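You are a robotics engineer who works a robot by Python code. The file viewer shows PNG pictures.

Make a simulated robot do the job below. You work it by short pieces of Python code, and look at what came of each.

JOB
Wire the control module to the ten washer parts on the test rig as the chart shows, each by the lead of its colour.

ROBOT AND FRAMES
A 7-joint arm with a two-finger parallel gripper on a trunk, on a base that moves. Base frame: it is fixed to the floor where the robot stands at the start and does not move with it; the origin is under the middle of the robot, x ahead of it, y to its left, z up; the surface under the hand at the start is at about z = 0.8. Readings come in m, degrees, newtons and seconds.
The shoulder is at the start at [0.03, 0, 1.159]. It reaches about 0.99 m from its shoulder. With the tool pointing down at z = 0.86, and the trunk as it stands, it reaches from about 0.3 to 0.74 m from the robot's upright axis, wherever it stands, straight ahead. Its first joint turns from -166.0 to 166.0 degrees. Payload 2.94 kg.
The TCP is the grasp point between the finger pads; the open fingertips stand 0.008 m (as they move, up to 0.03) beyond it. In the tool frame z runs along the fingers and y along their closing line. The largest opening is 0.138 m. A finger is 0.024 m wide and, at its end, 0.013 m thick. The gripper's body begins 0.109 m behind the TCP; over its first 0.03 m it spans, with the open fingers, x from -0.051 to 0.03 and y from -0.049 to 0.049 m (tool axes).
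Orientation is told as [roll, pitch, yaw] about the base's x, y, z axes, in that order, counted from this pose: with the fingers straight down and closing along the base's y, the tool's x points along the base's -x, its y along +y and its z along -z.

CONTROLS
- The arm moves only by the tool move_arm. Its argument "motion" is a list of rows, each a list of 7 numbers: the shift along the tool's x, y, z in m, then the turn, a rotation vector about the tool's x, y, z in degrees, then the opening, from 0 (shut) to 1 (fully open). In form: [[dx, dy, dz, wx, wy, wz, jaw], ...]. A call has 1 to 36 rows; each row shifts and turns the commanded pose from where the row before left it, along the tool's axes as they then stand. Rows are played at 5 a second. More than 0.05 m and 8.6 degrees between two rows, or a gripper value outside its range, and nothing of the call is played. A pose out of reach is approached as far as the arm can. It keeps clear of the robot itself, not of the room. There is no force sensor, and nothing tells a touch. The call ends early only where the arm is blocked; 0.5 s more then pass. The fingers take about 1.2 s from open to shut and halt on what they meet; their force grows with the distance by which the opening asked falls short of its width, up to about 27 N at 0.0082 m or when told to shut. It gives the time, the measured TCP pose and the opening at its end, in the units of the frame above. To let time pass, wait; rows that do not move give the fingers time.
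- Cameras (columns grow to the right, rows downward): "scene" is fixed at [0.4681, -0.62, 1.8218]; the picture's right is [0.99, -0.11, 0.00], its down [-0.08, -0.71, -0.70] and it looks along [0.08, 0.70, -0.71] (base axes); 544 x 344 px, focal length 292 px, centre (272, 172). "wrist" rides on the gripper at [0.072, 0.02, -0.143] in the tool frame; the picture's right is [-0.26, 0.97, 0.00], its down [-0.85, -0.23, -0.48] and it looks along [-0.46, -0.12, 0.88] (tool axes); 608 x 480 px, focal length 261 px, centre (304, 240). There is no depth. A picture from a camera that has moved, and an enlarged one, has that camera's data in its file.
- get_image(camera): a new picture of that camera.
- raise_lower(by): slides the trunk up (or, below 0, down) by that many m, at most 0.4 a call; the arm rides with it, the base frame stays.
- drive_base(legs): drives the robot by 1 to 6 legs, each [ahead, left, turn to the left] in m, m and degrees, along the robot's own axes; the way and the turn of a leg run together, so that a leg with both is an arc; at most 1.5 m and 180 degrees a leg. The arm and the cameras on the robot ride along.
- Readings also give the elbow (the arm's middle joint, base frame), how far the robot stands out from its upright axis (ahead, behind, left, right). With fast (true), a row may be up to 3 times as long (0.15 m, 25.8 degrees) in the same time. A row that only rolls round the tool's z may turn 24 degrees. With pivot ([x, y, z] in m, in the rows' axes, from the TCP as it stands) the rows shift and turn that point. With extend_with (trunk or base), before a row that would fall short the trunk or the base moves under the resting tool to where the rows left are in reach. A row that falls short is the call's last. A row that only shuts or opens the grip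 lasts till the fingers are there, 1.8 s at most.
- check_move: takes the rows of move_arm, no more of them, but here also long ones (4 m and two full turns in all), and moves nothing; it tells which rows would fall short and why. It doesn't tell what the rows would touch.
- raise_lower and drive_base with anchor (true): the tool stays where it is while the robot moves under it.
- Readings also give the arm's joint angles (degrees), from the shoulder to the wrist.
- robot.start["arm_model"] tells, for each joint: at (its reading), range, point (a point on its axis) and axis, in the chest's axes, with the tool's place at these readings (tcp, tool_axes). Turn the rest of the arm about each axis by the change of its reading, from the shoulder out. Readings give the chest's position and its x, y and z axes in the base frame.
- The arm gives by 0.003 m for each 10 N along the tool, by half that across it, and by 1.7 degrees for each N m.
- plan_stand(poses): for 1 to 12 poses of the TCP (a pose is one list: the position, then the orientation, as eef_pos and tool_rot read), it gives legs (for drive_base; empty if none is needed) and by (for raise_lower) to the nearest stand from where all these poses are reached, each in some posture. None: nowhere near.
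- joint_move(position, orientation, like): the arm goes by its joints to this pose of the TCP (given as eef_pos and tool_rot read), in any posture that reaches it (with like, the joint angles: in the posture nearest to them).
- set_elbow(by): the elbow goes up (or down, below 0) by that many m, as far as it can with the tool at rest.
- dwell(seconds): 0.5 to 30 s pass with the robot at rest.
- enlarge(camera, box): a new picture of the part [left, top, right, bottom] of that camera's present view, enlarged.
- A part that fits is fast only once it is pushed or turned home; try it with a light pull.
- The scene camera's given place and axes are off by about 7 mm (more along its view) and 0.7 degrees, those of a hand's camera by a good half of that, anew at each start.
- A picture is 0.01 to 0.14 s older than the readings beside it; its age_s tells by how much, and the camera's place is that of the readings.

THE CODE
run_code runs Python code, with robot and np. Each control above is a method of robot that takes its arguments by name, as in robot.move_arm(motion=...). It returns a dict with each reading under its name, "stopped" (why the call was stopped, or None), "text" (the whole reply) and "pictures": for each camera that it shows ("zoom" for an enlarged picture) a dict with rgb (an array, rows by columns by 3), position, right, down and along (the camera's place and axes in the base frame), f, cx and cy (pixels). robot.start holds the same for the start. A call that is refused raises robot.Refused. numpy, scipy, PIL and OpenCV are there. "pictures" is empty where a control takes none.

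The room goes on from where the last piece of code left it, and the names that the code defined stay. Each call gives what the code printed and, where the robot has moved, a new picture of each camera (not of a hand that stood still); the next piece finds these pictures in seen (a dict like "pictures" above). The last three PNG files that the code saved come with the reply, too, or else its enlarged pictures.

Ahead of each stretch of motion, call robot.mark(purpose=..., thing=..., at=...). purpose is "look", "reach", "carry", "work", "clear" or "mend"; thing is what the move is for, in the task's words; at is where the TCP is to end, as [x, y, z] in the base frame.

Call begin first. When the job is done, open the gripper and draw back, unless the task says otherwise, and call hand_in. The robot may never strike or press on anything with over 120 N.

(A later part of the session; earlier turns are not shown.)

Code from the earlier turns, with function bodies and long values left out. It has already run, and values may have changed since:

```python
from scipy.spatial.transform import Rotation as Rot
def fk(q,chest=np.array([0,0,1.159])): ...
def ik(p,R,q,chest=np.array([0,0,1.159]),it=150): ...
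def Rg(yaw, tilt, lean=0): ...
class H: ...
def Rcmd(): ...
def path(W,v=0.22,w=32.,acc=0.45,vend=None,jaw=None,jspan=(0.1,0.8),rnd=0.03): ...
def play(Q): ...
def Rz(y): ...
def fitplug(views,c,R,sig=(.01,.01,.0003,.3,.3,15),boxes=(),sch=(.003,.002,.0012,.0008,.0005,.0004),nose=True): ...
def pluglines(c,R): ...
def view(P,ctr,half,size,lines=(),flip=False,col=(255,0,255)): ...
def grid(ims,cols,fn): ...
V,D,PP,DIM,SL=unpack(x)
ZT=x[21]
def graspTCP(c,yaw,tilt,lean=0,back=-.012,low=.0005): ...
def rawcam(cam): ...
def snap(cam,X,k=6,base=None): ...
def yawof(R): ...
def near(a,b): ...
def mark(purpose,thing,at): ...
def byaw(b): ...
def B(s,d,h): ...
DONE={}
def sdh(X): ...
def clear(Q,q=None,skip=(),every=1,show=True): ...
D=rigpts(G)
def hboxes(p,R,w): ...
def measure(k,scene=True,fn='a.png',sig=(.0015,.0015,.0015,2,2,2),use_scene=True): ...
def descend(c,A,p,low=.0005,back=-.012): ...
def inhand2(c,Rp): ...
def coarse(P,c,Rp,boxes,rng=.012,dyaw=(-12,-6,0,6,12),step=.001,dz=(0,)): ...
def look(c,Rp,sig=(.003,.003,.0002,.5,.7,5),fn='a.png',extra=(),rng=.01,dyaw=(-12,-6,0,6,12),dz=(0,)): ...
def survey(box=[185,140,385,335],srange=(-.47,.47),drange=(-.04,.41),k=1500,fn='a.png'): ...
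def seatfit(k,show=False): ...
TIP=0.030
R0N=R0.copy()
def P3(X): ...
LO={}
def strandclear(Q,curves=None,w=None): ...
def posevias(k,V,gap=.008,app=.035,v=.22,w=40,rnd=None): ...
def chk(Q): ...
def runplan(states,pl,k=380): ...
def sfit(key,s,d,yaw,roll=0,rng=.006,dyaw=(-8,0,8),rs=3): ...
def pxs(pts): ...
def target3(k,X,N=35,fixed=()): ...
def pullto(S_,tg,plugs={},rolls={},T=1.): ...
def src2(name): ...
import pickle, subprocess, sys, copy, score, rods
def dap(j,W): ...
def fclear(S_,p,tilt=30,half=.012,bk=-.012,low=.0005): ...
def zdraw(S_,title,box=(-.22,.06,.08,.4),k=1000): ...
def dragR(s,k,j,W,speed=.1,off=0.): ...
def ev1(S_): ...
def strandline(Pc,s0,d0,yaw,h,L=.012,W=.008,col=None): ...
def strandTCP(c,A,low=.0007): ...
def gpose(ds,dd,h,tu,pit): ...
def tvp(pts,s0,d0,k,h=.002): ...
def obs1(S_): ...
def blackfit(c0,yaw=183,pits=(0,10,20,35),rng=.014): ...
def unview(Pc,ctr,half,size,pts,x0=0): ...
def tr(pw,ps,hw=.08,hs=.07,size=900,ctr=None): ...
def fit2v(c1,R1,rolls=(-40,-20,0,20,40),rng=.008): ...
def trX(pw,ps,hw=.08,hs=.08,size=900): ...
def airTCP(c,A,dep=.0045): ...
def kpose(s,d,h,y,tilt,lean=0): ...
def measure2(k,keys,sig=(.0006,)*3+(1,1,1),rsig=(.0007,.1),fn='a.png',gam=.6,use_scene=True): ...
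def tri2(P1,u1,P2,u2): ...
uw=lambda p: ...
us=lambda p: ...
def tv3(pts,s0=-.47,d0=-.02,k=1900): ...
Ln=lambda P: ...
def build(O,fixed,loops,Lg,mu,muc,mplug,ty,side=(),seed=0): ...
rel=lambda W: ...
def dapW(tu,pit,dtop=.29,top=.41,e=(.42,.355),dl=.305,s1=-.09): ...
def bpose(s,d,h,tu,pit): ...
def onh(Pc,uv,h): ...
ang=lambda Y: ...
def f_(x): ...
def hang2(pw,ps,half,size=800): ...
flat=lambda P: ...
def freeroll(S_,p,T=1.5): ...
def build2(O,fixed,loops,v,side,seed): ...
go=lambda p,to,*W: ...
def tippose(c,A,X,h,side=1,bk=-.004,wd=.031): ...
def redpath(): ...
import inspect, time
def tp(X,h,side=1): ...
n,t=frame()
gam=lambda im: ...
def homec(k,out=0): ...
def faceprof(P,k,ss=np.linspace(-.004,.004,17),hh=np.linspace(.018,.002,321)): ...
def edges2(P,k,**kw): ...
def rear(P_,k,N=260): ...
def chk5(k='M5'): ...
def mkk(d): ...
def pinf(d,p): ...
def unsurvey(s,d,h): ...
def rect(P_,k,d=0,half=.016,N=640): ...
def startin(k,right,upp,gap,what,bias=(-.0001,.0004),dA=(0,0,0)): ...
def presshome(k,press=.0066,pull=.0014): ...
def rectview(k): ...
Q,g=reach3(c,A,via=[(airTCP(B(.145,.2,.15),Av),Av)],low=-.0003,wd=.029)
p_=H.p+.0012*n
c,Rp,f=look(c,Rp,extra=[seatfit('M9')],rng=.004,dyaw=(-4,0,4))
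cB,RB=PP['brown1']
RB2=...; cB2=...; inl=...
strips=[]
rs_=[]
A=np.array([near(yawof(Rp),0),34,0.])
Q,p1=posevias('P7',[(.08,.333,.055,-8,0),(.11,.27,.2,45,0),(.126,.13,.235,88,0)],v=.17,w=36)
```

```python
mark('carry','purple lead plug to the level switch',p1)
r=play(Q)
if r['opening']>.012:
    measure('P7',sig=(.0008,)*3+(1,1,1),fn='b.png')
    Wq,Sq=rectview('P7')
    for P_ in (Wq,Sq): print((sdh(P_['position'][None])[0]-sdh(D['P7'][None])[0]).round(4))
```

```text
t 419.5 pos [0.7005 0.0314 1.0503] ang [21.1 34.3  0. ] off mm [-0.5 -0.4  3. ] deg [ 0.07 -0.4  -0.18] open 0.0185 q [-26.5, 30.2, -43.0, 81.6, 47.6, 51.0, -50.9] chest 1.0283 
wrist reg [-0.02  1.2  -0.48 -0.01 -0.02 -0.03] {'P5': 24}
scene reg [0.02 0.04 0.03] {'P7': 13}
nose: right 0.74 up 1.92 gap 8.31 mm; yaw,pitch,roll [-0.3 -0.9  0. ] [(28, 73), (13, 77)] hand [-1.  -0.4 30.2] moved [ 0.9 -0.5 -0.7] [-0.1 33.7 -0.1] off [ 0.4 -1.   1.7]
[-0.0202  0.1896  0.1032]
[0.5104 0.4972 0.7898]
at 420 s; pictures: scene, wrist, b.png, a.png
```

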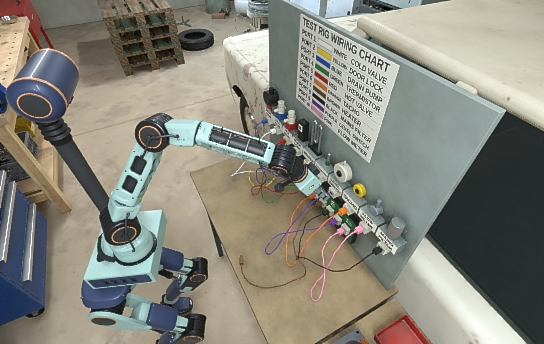

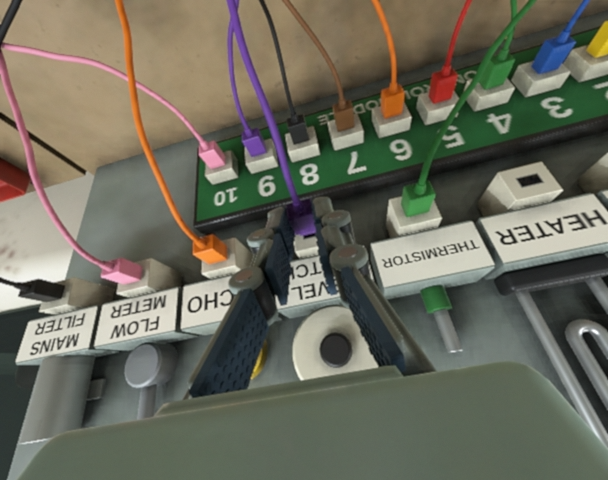

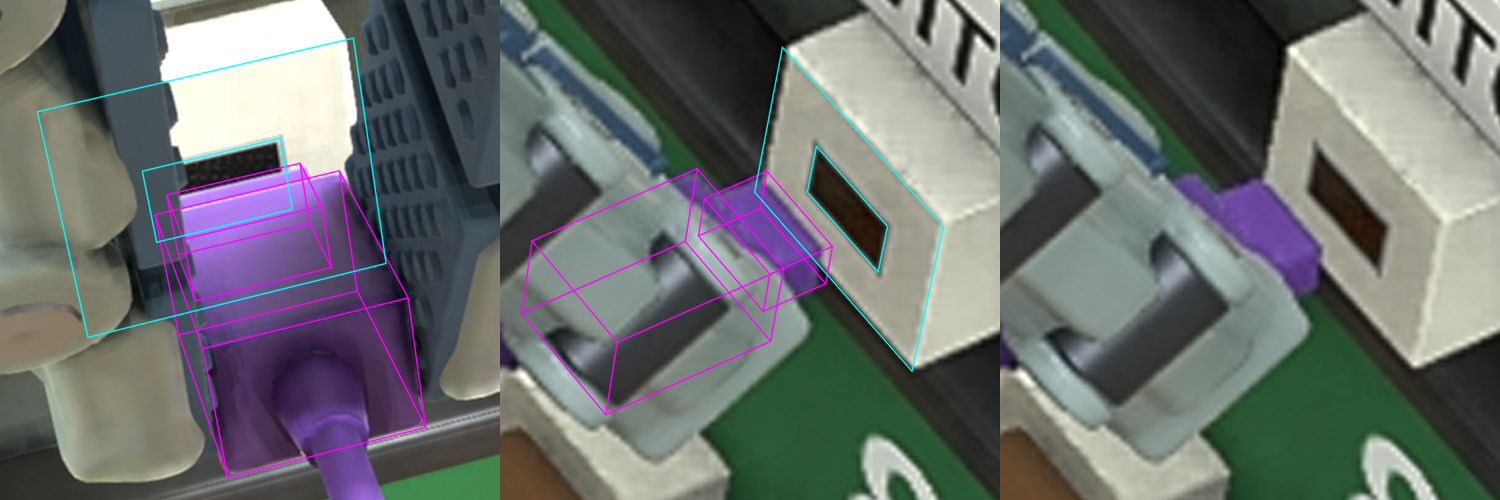

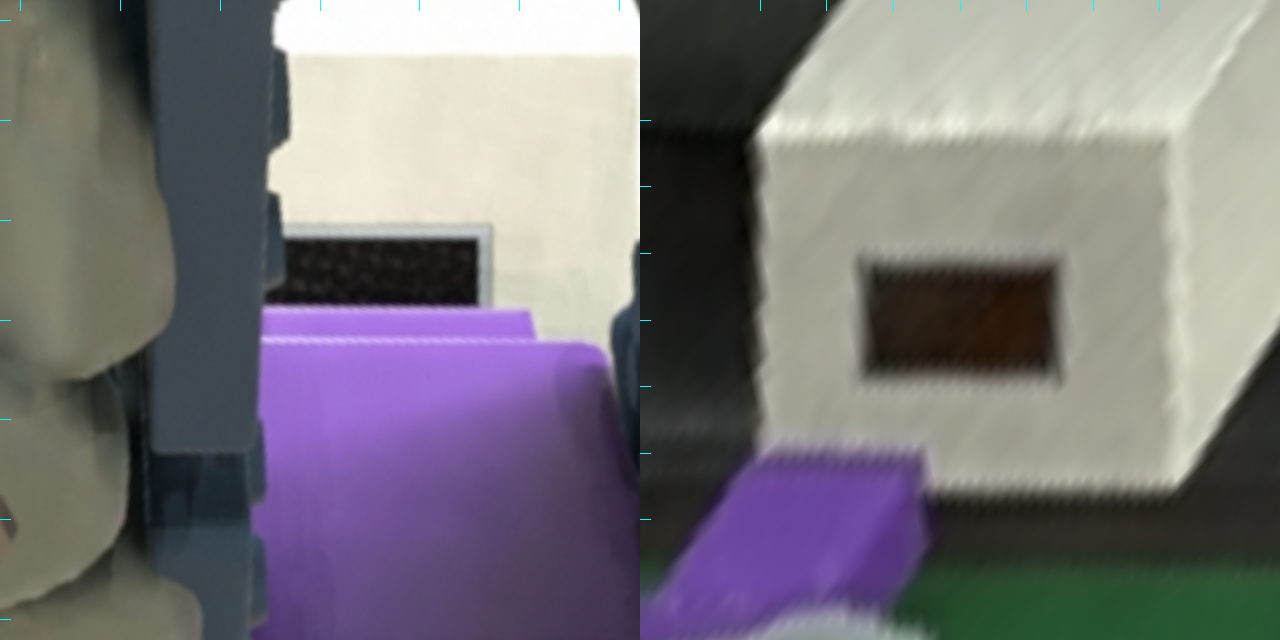

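```python
H.hR=Rg(-.1,34.1,0).T;H.hc=np.array([-.0012,0,.0295])
startin('P7',.0019,.003,.0097,'plug the purple lead into the level switch',dA=(.1,-.2,0))
Wq,Sq=rectview('P7')
```

```text
t 421.3 pos [0.714  0.0387 1.0478] ang [21.2 34.1  0. ] off mm [-2.8 -2.5  2.2] deg [ 0.05  0.34 -0.31] open 0.0185 q [-25.5, 32.7, -42.6, 77.8, 47.4, 53.0, -48.8] chest 1.0296
at 421 s; pictures: scene, wrist, a.png
```

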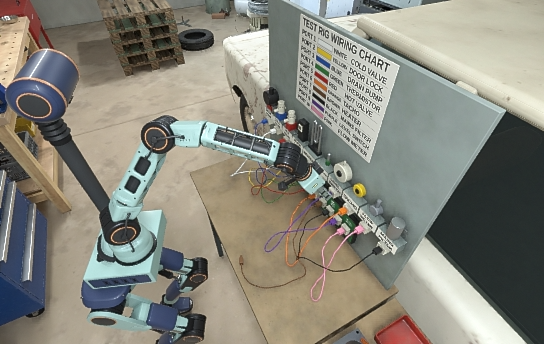

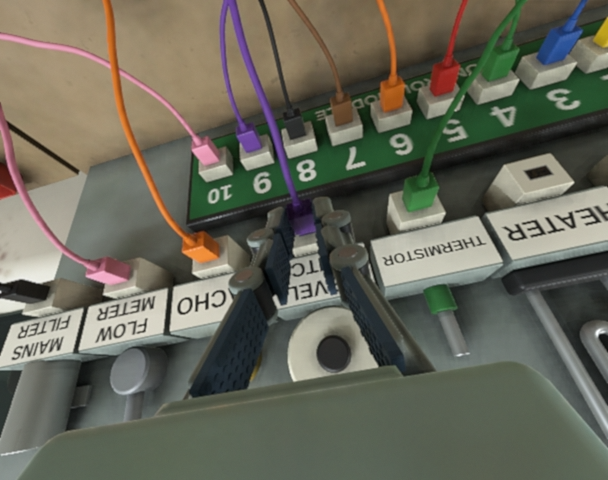

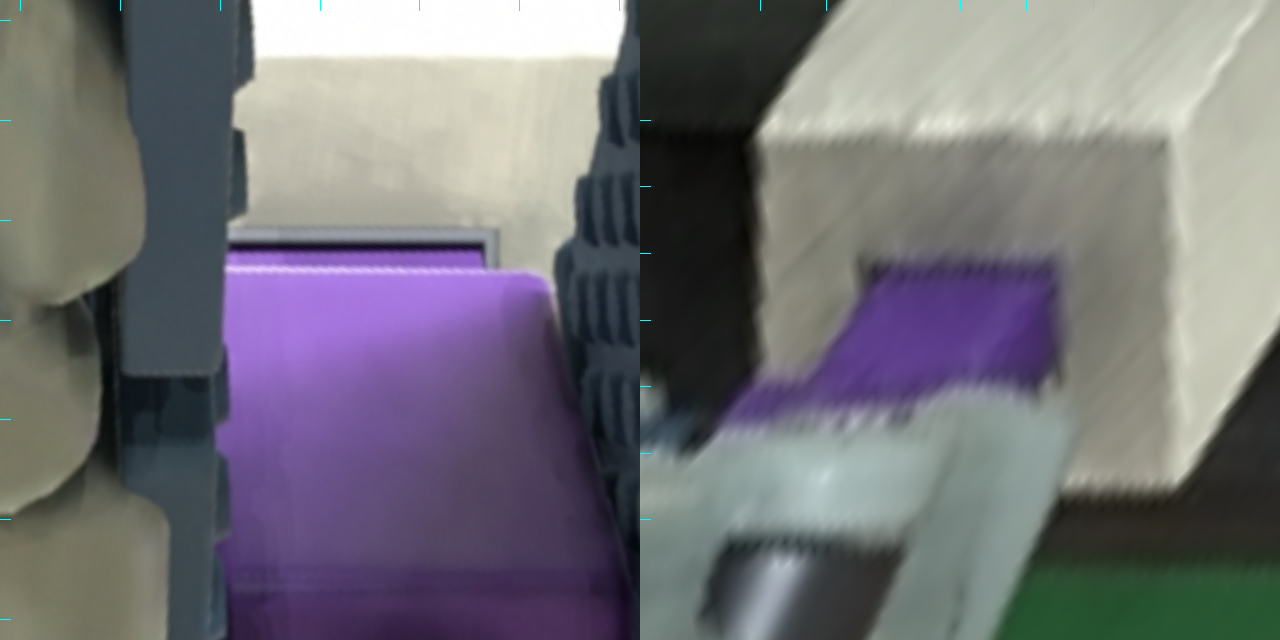

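```python
H.mouth=H.mouth-.0004*t
presshome('P7')
rectview('P7');chk5('P7')
survey(fn='b.png')
```

```text
t 423.0 pos [0.7159 0.0399 1.0478] ang [21.2 34.1  0. ] off mm [ 2.9 -2.   1.7] deg [ 0.23 -0.13 -0.31] open 0.0182 q [-25.1, 33.1, -42.0, 77.1, 47.7, 52.5, -48.8] chest 1.0294 
P7 diffs 6.75 9.15 -> out 1.58 down -0.94; socket edge in wrist 15.20
at 423 s; pictures: scene, wrist, a.png, b.png
```

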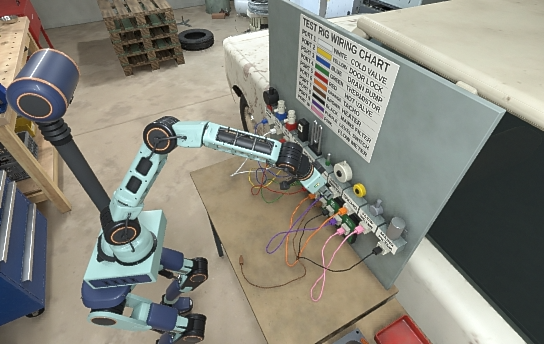

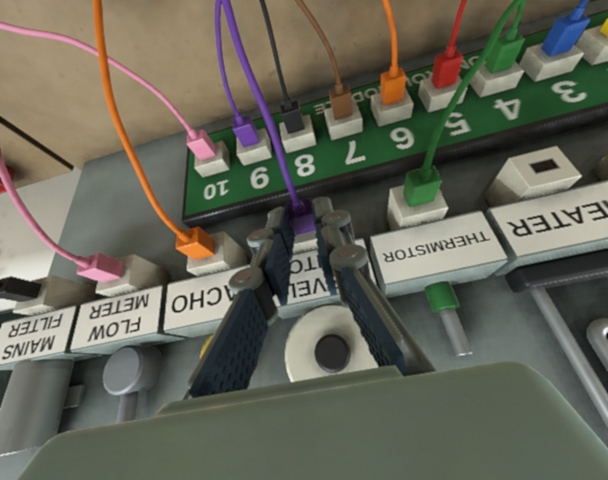

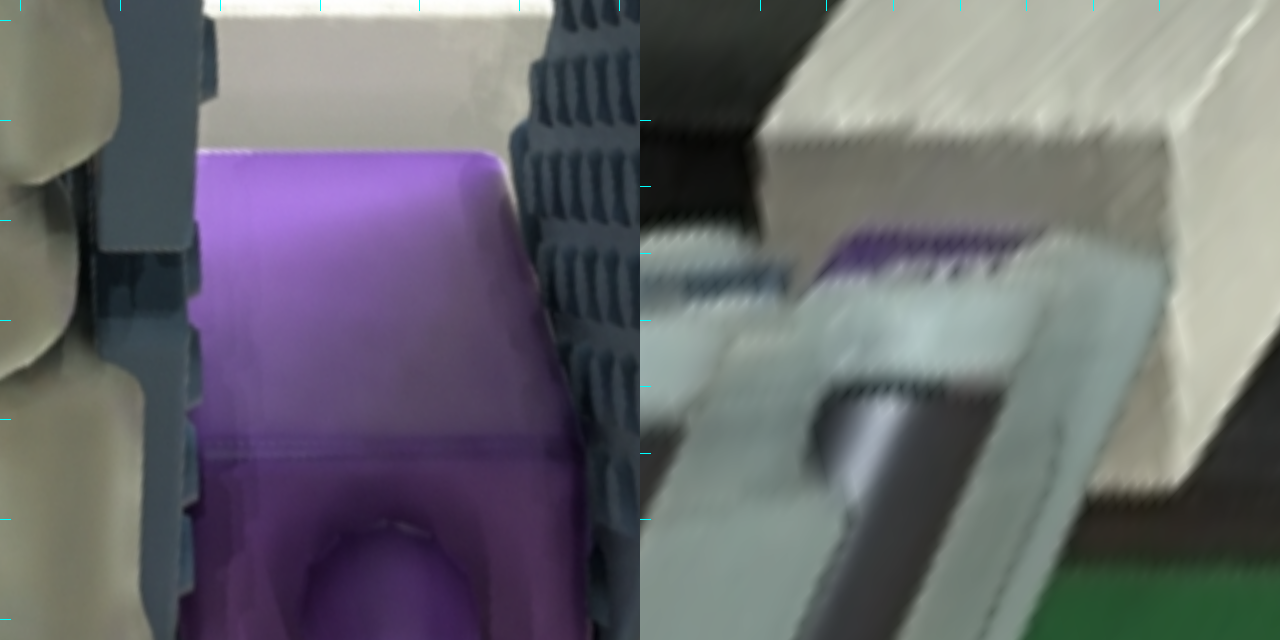

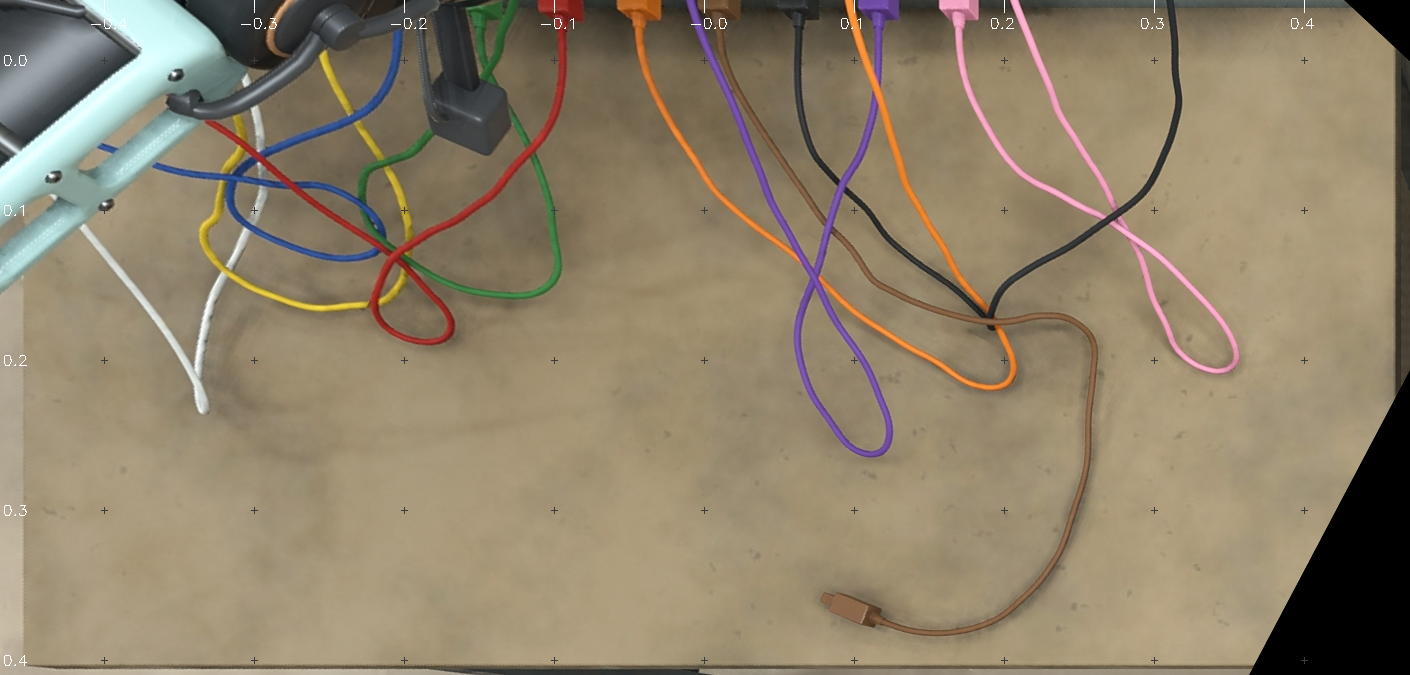

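```python
DONE['P7']='purple'
pur_=[D['M9']-.035*n]+[unsurvey(*u) for u in ((.115,.03,.1),(.092,.085,.095),(.074,.14,.09),(.062,.19,.085),(.08,.235,.08),(.11,.263,.075),(.124,.245,.08),(.105,.195,.105),(.074,.14,.135),(.04,.085,.165),(0,-.02,.205))]+[D['P7']-.035*n]
X_=sdh(np.array(pur_));print(X_.round(3),np.linalg.norm(np.diff(X_,axis=0),axis=1).sum())
LO['purple']=rods.rs(X_*[1,-1,1],80)
sfit('brown1',.102,.367,155,roll=-90)
c,Rp=PP['brown1'];cR0=c.copy();A=np.array([near(yawof(Rp),60),32,0.]);print(A)
offp=np.array([.001,0,.001])
pre=tippose(cR0,A,-.019,.0112,1)-offp-.036*Rg(*A)[:,2]
sv_=(H.p.copy(),H.a.copy(),H.jaw)
H.p=H.p+.0012*n;H.jaw=.027/.138
Av=np.array([near(byaw(115),0),33,0.])
W_=[(H.p-.03*Rcmd()[:,2]-.015*n,H.a),(airTCP(B(.105,.27,.22),Av),Av),(pre-.045*Rg(*A)[:,2],A),(pre,A)]
Q=path(W_,v=.2,w=40,jaw=.031/.138,jspan=(.25,.7),rnd=[.02,.08,.03])
clear(Q,skip=('P7',));print(strandclear(Q),len(Q))
for q in Q: print(sdh((q[0]+Rg(*q[1])@np.array([0,0,.03]))[None]).round(3),q[1].round(0),round(q[2]*138))
H.p,H.a,H.jaw=sv_
print(chk(Q+[(pre+.036*Rg(*A)[:,2],A,.22)]))
```

```text
[[0.168 0.035 0.104]
 [0.166 0.077 0.1  ]
 [0.143 0.125 0.095]
 [0.124 0.173 0.09 ]
 [0.11  0.217 0.085]
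 [0.124 0.256 0.08 ]
 [0.149 0.281 0.075]
 [0.164 0.266 0.08 ]
 [0.16  0.227 0.105]
 [0.149 0.189 0.135]
 [0.137 0.154 0.165]
 [0.129 0.087 0.205]
 [0.126 0.045 0.224]] 0.562420016102537
brown1 [0.1031 0.3672 0.0089] [155.9  -1.5 -91.8] [(76, 84)]
[87.1524 32.      0.    ]
clear: finger:1(plugP7,0) body:69(parts,0) table:139(cam,14) cam:161(parts,0) flange:119(parts,0) wrist:131(parts,0) forearm:154(parts,0) | n 15 q_end [  35.   24.    3.  115.   30.   62. -138.    0.] maxerr 0.0 q7 -138.0 -35.0
{'yellow': '213(finger,0)', 'blue': '245(finger,0)', 'green': '49(finger,0)', 'white': '332(finger,0)', 'pink': '134(finger,0)', 'orange': '55(finger,0)', 'black': '117(finger,0)', 'brown': '35(finger,14)', 'red': '167(finger,0)', 'purple': '11(finger,0)'} 15
[[0.123 0.028 0.226]] [21. 34.  0.] 27
[[0.122 0.048 0.24 ]] [21. 34.  0.] 27
[[0.12  0.085 0.242]] [25. 34.  0.] 27
[[0.116 0.123 0.236]] [29. 34.  0.] 27
[[0.113 0.161 0.231]] [34. 34.  0.] 28
[[0.11  0.199 0.226]] [38. 33.  0.] 28
[[0.108 0.236 0.217]] [43. 33.  0.] 29
[[0.108 0.272 0.202]] [50. 33.  0.] 30
[[0.113 0.299 0.179]] [58. 33.  0.] 30
[[0.119 0.32  0.155]] [65. 33.  0.] 31
[[0.125 0.34  0.131]] [73. 32.  0.] 31
[[0.132 0.362 0.106]] [81. 32.  0.] 31
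[[0.131 0.376 0.076]] [87. 32.  0.] 31
[[0.12  0.372 0.054]] [87. 32.  0.] 31
[[0.116 0.37  0.047]] [87. 32.  0.] 31
every row is in reach
at 423 s; pictures: scene, wrist, 2109_zoom.png
```

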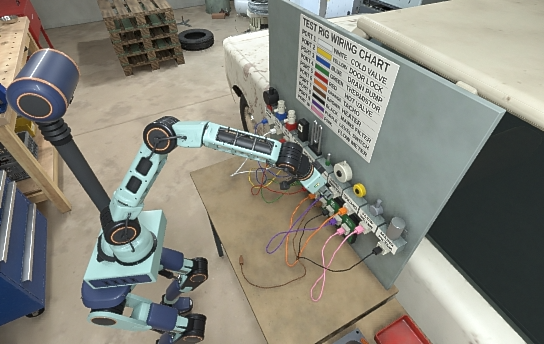

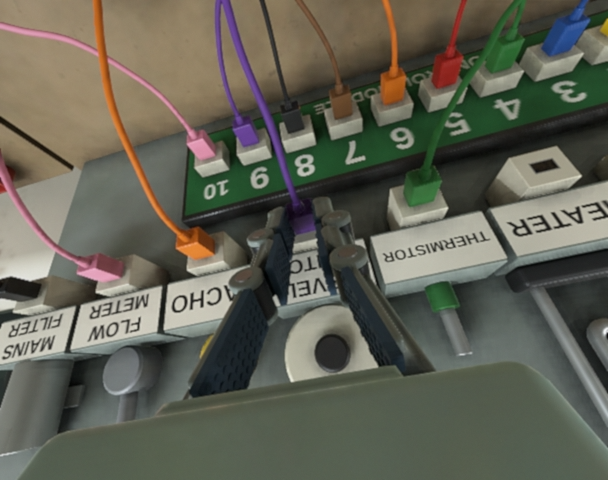

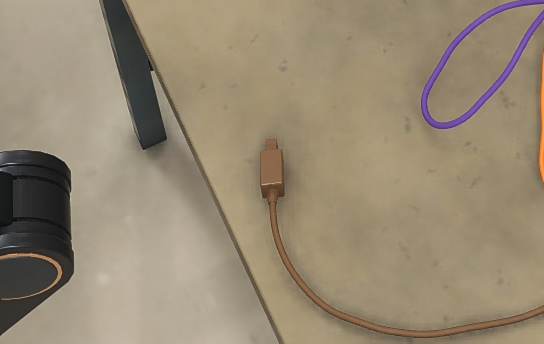

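```python
mark('clear','purple lead plug in the level switch',H.p-.03*Rcmd()[:,2])
p_=H.p+.0012*n
play([(p_,H.a,.027/.138)]*2)
mark('reach','brown lead, free plug',pre)
play(Q)
c,Rp,f=look(c,Rp,extra=[seatfit('P7')],rng=.004,dyaw=(-4,0,4))
print(H.lp-H.p)
```

```text
t 423.7 pos [0.717  0.0403 1.0478] ang [21.2 34.1  0. ] off mm [ 1.6 -2.1  2.2] deg [ 0.23 -0.13 -0.31] open 0.0271 q [-25.2, 33.2, -42.0, 77.0, 47.6, 52.6, -48.6] chest 1.0294 
t 427.1 pos [ 0.4044 -0.0895  0.8744] ang [87.2 32.   0. ] off mm [-0.2  0.3 -0.1] deg [-0.1   0.01 -0.15] open 0.0309 q [-0.3, 29.2, -39.7, 114.6, 46.2, 72.3, -152.3] chest 1.0295 
P7 purple right 0.09 up 0.04 out 0.04 [(49, 60)]
plug moved [ 0.6  0.1 -0. ] h 8.9 [ 87.1  -0.3 -91.8] [(44, 77)]
[ 0.0005 -0.0007  0.0018]
at 427 s; pictures: scene, wrist, a.png
```

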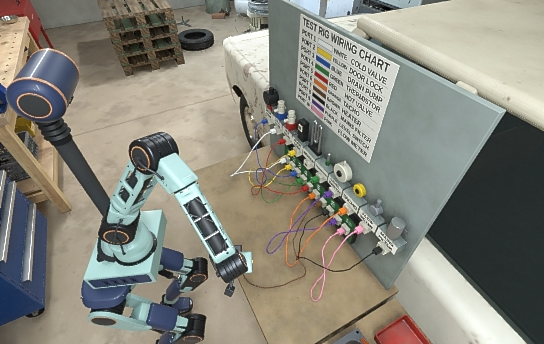

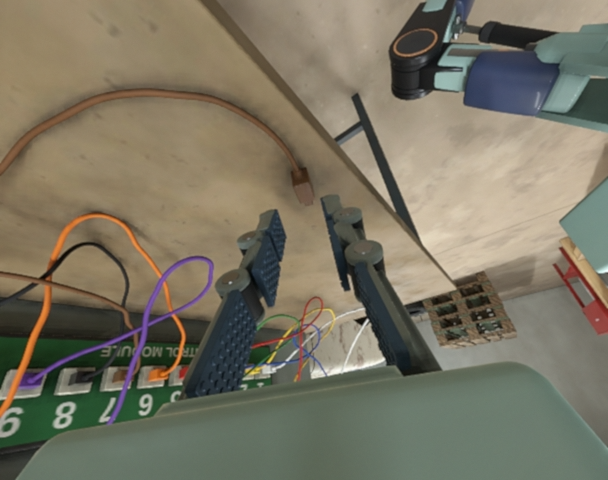

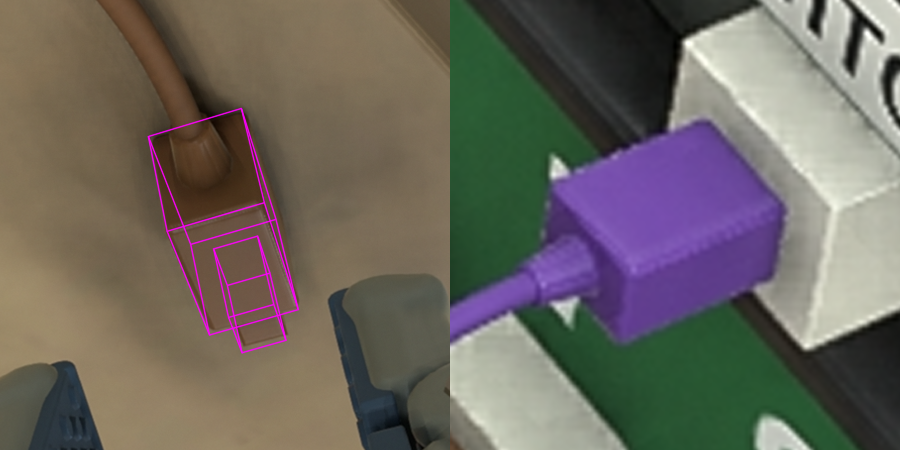

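```python
cR0=c.copy();A=np.array([near(yawof(Rp),80),32,0.]);offp=np.array([.0005,-.0007,.0011]);Ry_=Rz(A[0])
Qt=path([tp(-.0185,.0112),tp(-.0135,.0112),tp(-.008,.0138),tp(-.002,.0151),tp(.004,.0148)],v=.06,acc=.2,vend=(.027,.016),rnd=[.003,.002,.002,.002])
for q in Qt:
    cn=q[0]+offp+Rg(*q[1])@np.array([.012,.0155,TIP]);u_=Ry_.T@(cn-cR0);print(round(u_[0]*1e3,1),round((-u_[1]-.00675)*1e3,1),round((cn[2]-ZT)*1e3,1))
mark('work','tip the brown lead plug flat',Qt[-1][0])
play(Qt+[Qt[-1]]*2)
Wz=snap('wrist',cR0)
cf=cR0+Ry_@np.array([0,-.01565,0]);cf[2]=ZT+DIM[2]/2
grid([view(Wz,cf,.028,600,pluglines(cf,Ry_))],1,'a.png')
```

```text
-21.8 -19.9 38.6
-16.2 -19.4 30.0
-10.1 -19.0 20.5
-6.6 -18.7 15.2
-4.9 -18.4 12.6
-4.0 -16.2 11.2
-4.0 -13.1 11.5
-4.0 -10.3 12.7
-4.0 -7.5 13.8
-4.0 -4.6 14.5
-4.0 -1.5 15.0
-4.0 1.5 14.9
-4.0 4.0 14.8
t 430.1 pos [ 0.4294 -0.0708  0.8473] ang [87.1 32.   0. ] off mm [1.3 1.  1.3] deg [-0.1   0.01 -0.32] open 0.0309 q [-1.5, 33.5, -37.3, 112.8, 50.5, 69.9, -151.9] chest 1.0298
at 430 s; pictures: scene, wrist, a.png
```

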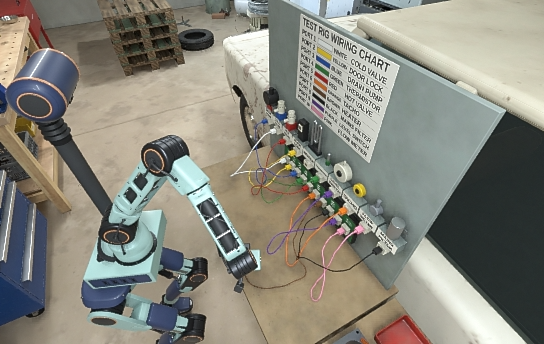

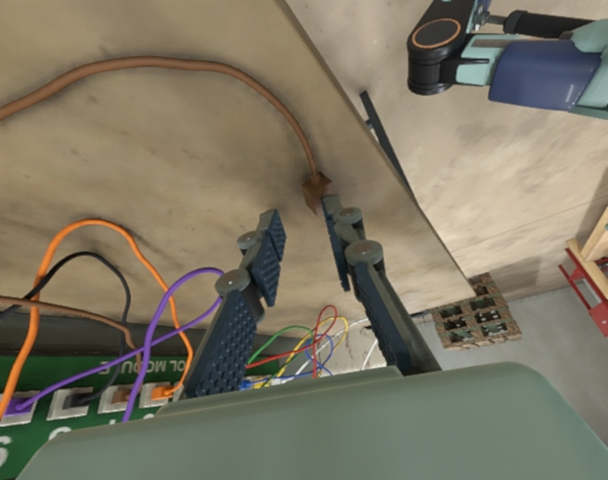

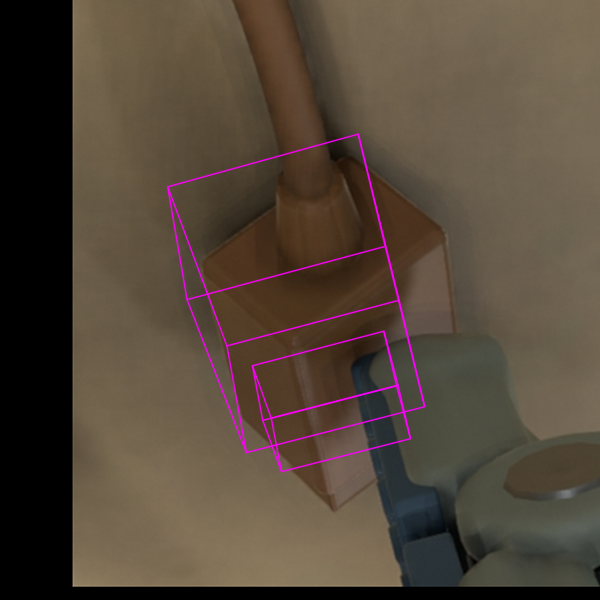

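```python
time.sleep(1.0)
Wz=snap('wrist',cR0,base=rawcam('wrist'))
p,R=Wz['tool'];bx=hboxes(p,R,H.r['opening']);rs=[]
for th in (40,50,60,70,80,90):
    a_=np.radians(th);R1=Ry_@Rot.from_euler('x',-90+th,degrees=True).as_matrix()
    X_=-.00675*np.cos(a_)+.0089*np.sin(a_);h_=.00675*np.sin(a_)+.0089*np.cos(a_)
    c1=cR0+Ry_@np.array([0,-.00675-X_,0]);c1[2]=ZT+h_
    for sc,c2,R2 in coarse(Wz,c1,R1,bx,.004,(-6,0,6))[:2]:
        c3,R3,inl=fitplug([Wz],c2,R2,sig=(.002,.002,.0005,6,1.5,5),boxes=bx,sch=(.0012,.0008,.0005,.0004));rs.append((inl[0][0],c3,R3,inl))
rs.sort(key=lambda r:-r[0])
for r_ in rs[:3]: print((Ry_.T@(r_[1]-cR0)*1e3).round(1),'h %.1f'%((r_[1][2]-ZT)*1e3),Rot.from_matrix(r_[2]).as_euler('ZYX',degrees=True).round(1),r_[3])
grid([view(Wz,cf,.028,600,pluglines(*rs[0][1:3])),gam(view(Wz,cf,.028,600))],2,'a.png')
```

```text
[  1.  -13.    1.5] h 10.4 [ 85.5  -0.8 -30.8] [(42, 68)]
[  0.9 -13.    1.5] h 10.4 [ 85.1   0.5 -31. ] [(38, 68)]
[  2.2 -13.1   0.5] h 9.4 [ 84.6  -1.5 -29.5] [(32, 68)]
at 430 s; pictures: a.png
```

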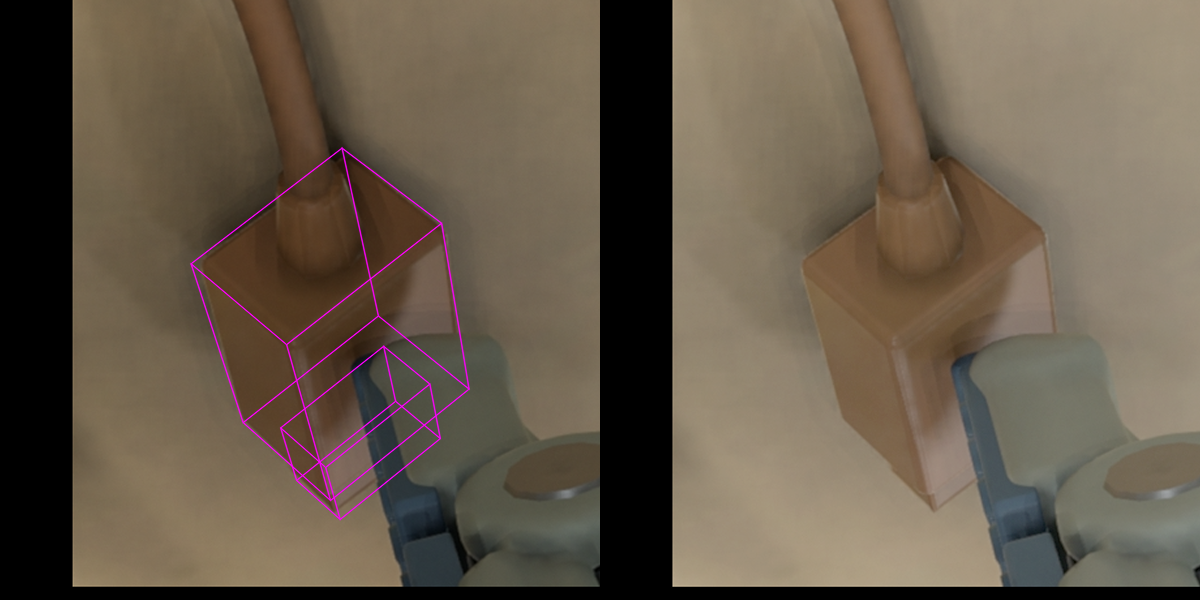

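```python
Q1=[tp(.0055,.0138)+(H.jaw,),tp(.007,.0126)+(H.jaw,)]
mark('work','tip the brown lead plug flat',Q1[-1][0])
play(Q1+[Q1[-1]]*3)
def rollfit(ths=(60,70,80,90),slide=.002):
    Wz=snap('wrist',cR0+Ry_@np.array([0,-.014,0]))
    p,R=Wz['tool'];bx=hboxes(p,R,H.r['opening']);rs=[]
    for th in ths:
        a_=np.radians(th);R1=Ry_@Rot.from_euler('x',-90+th,degrees=True).as_matrix()
        X_=-.00675*np.cos(a_)+.0089*np.sin(a_);h_=.00675*np.sin(a_)+.0089*np.cos(a_)
        c1=cR0+Ry_@np.array([0,-.00675-X_-slide,0]);c1[2]=ZT+h_
        for sc,c2,R2 in coarse(Wz,c1,R1,bx,.004,(-6,0,6))[:2]:
            c3,R3,inl=fitplug([Wz],c2,R2,sig=(.002,.002,.0005,6,1.5,5),boxes=bx,sch=(.0012,.0008,.0005,.0004));rs.append((inl[0][0],c3,R3,inl))
    rs.sort(key=lambda r:-r[0])
    for r_ in rs[:3]: print((Ry_.T@(r_[1]-cR0)*1e3).round(1),'h %.1f'%((r_[1][2]-ZT)*1e3),Rot.from_matrix(r_[2]).as_euler('ZYX',degrees=True).round(1),r_[3])
    grid([view(Wz,rs[0][1],.028,600,pluglines(*rs[0][1:3])),gam(view(Wz,rs[0][1],.028,600))],2,'a.png')
    return rs[0][1:3]
c,Rp=rollfit()
```

```text
t 431.2 pos [ 0.4324 -0.0709  0.8451] ang [87.1 32.   0. ] off mm [ 1.9 -0.3  2.5] deg [-0.1   0.01 -0.32] open 0.0307 q [-1.3, 34.1, -37.0, 112.2, 50.8, 70.0, -151.9] chest 1.0298 
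[ -0.7 -15.5  -0.7] h 8.2 [ 84.1  -0.9 -10.8] [(55, 75)]
[ -1.8 -15.5   0.2] h 9.1 [ 84.4  -0.6 -11.1] [(53, 75)]
[ -1.9 -15.5   0.3] h 9.2 [ 84.4  -0.6 -11.1] [(53, 74)]
at 431 s; pictures: scene, wrist, a.png
```

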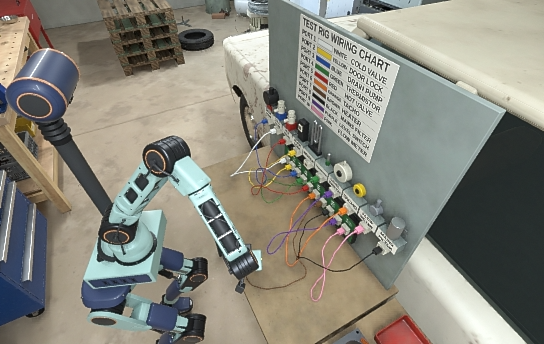

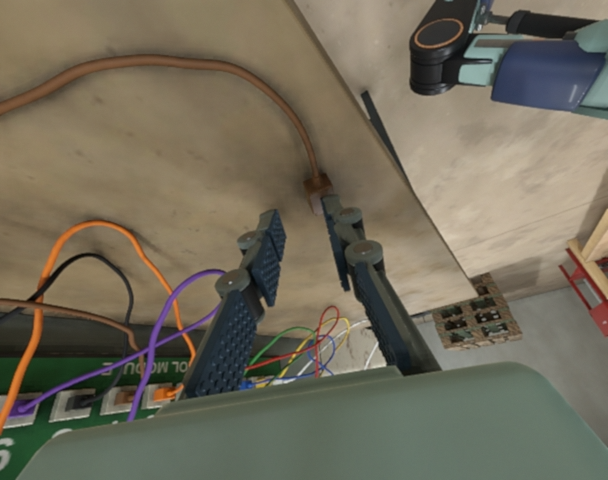

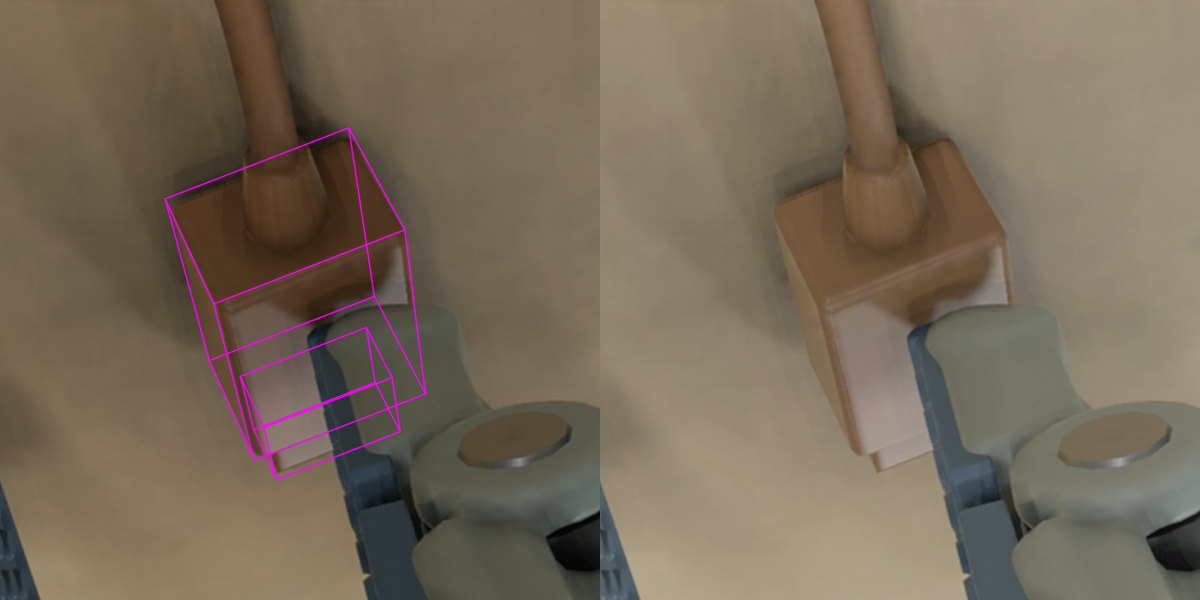

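```python
cR1=cR0+Ry_@np.array([0,-.0022,0])
def tq(X,h): return (tippose(cR1,A,X,h,-1)-offp,A)
W_=[tp(.003,.0148),tp(-.002,.0151),tp(-.008,.0138),tp(-.0125,.0112),tq(-.0135,.0112),tq(-.008,.0138),tq(-.002,.0151),tq(.004,.0146)]
Q1=path(W_,v=.025,acc=.2,vend=(.02,.016),rnd=.002)
for q in Q1:
    o=[]
    for sg_ in (1,-1):
        cn=q[0]+offp+Rg(*q[1])@np.array([.012,sg_*.0155,TIP]);u_=Ry_.T@(cn-cR1);o.append(round(u_[1]*1e3,1))
    print(round(u_[0]*1e3,1),o,round((cn[2]-ZT)*1e3,1))
cf=cR1+Ry_@np.array([0,.01565,0]);cf[2]=ZT+DIM[2]/2
C=np.array([[i,j,-1] for i in(-1,1) for j in(-1,1)]);print(sdh(cf+(C*DIM[:3]/2)@Ry_.T).round(4))
```

```text
-4.0 [np.float64(-8.5), np.float64(-39.5)] 14.2
-4.0 [np.float64(-3.6), np.float64(-34.6)] 15.0
-4.0 [np.float64(1.2), np.float64(-29.8)] 14.3
-4.0 [np.float64(5.8), np.float64(-25.2)] 12.5
-4.0 [np.float64(10.4), np.float64(-20.6)] 11.2
-4.0 [np.float64(15.3), np.float64(-15.7)] 11.2
-4.0 [np.float64(20.3), np.float64(-10.7)] 11.2
-4.0 [np.float64(24.0), np.float64(-7.0)] 11.4
-4.0 [np.float64(27.0), np.float64(-4.0)] 12.5
-4.0 [np.float64(29.9), np.float64(-1.1)] 13.7
-4.0 [np.float64(32.9), np.float64(1.9)] 14.5
-4.0 [np.float64(36.0), np.float64(5.0)] 15.0
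-4.0 [np.float64(39.2), np.float64(8.2)] 14.8
-4.0 [np.float64(41.7), np.float64(10.7)] 14.6
[[0.1122 0.3756 0.    ]
 [0.1049 0.3918 0.    ]
 [0.0906 0.3659 0.    ]
 [0.0833 0.3822 0.    ]]
at 431 s; pictures: none, as the robot has not moved
```

```python
mark('work','tip the brown lead plug flat the other way',Q1[-1][0])
play(Q1+[Q1[-1]]*3)
Wz=snap('wrist',cf)
grid([view(Wz,cf,.028,600,pluglines(cf,Ry_)),gam(view(Wz,cf,.028,600))],2,'a.png')
```

```text
t 434.7 pos [ 0.3792 -0.0682  0.8471] ang [87.1 32.   0. ] off mm [1.8 0.6 1.4] deg [-0.12 -0.33 -0.53] open 0.031 q [-1.7, 28.5, -39.2, 121.8, 48.7, 66.7, -156.3] chest 1.0289
at 435 s; pictures: scene, wrist, a.png
```

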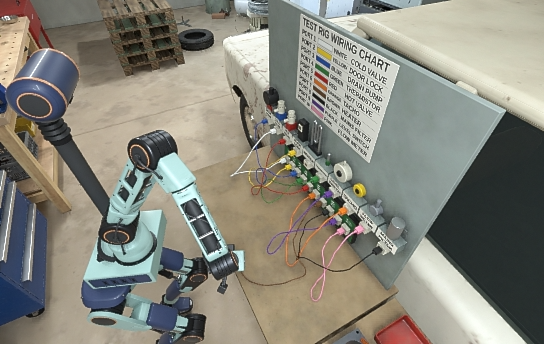

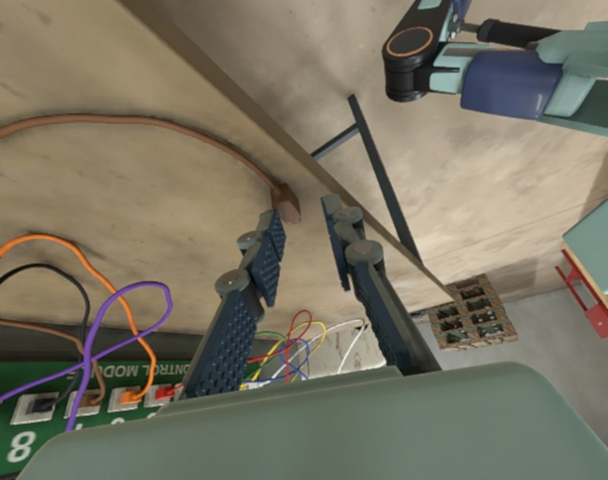

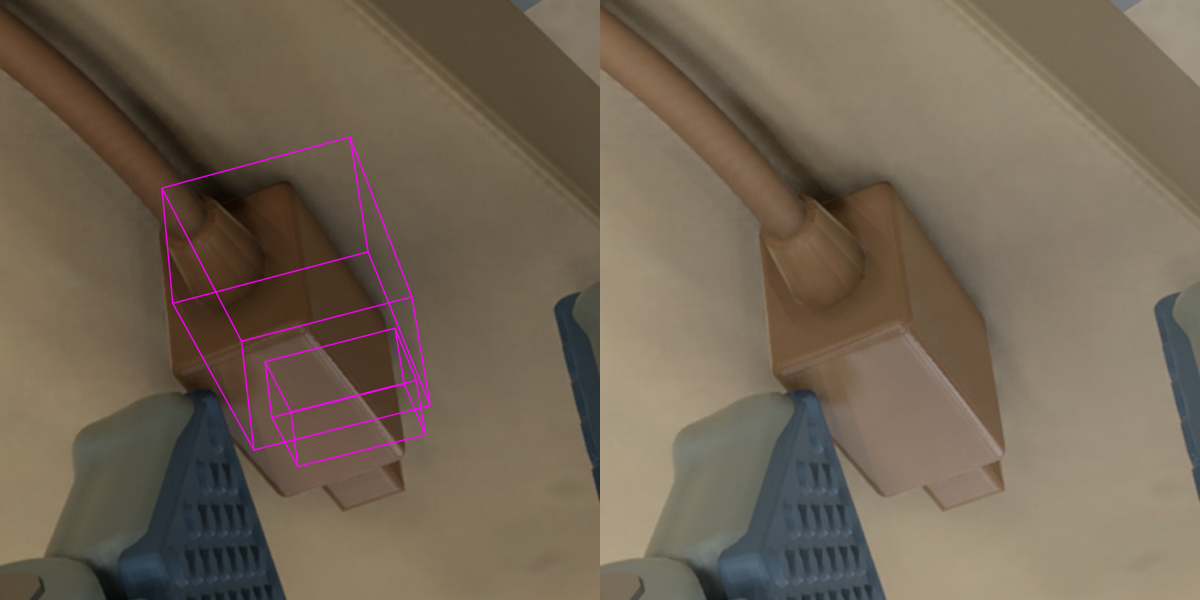

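```python
c1=cf.copy();c1[2]=ZT+.0089
c,Rp,f=look(c1+Ry_[:,0]*.003,Rz(97)@Rot.from_euler('x',-90,degrees=True).as_matrix(),rng=.006,dyaw=(-8,-4,0,4,8),sig=(.003,.003,.0002,1.5,.7,5))
PP['brown1']=(c,Rp);print(sdh(c[None]),H.lp-H.p)
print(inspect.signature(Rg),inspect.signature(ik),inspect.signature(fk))
print(np.abs(Rg(30,50,-90)-Rz(30)@Rot.from_euler('x',-90,degrees=True).as_matrix()@Rot.from_euler('y',-50,degrees=True).as_matrix()@R0N).max())
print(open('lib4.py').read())
print(H.r['text'])
```

```text
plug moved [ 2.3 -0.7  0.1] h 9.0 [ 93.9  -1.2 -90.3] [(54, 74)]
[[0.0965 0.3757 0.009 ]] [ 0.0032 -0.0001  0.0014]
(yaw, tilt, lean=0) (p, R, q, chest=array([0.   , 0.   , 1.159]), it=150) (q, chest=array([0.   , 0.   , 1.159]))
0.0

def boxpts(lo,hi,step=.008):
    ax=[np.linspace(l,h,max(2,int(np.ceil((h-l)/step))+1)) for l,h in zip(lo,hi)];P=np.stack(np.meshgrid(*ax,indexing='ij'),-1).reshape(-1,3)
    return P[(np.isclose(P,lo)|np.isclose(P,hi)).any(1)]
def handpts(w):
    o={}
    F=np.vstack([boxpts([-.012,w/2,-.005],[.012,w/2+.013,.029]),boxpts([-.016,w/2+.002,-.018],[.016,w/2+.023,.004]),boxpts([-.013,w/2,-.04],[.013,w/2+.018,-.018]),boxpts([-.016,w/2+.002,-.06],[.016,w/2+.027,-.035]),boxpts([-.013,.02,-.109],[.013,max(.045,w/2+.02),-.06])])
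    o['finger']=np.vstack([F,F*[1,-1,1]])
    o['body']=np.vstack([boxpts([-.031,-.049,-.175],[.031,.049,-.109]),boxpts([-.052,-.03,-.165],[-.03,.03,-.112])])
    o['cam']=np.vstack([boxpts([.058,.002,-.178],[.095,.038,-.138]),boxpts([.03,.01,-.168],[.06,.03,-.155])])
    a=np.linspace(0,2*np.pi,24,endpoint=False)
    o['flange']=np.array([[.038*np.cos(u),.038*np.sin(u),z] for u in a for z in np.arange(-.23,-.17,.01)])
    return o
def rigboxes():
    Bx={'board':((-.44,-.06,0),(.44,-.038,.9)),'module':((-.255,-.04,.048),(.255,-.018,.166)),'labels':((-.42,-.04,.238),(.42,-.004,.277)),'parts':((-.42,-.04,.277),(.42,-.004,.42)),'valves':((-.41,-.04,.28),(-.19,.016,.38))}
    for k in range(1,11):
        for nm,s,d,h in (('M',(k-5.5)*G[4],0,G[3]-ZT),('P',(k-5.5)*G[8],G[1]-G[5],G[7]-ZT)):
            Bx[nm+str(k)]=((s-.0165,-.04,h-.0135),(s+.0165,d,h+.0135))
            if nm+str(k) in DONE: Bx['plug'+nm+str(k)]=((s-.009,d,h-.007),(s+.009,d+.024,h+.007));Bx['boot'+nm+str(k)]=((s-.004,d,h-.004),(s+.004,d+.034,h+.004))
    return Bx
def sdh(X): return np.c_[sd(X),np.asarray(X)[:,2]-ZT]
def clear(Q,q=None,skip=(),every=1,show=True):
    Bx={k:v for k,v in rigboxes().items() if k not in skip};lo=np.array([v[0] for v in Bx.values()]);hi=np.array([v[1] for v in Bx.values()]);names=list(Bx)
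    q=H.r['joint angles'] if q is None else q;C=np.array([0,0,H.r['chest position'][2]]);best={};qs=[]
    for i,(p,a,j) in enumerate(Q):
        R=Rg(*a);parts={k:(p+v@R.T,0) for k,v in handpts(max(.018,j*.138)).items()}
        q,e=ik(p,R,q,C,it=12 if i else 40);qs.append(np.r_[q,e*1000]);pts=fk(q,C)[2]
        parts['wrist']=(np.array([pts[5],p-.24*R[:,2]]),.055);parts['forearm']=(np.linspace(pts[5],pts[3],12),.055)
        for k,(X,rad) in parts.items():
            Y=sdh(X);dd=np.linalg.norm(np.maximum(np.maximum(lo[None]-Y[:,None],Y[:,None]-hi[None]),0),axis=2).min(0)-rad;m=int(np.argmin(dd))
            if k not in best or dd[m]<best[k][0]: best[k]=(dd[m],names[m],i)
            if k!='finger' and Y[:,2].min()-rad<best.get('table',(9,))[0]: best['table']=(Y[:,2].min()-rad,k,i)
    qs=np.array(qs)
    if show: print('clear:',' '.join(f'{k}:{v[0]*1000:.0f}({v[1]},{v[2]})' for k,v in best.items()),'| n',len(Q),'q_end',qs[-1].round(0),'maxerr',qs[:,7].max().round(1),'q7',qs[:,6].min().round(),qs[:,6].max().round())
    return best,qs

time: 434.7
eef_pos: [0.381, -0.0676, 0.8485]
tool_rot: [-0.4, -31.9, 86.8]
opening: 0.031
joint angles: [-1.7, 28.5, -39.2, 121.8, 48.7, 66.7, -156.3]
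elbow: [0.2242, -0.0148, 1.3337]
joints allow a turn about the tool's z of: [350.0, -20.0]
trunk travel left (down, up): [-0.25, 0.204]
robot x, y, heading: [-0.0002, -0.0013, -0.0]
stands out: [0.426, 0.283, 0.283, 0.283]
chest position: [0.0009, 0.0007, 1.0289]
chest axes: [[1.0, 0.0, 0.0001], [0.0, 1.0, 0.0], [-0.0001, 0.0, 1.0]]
at 435 s; pictures: a.png
```

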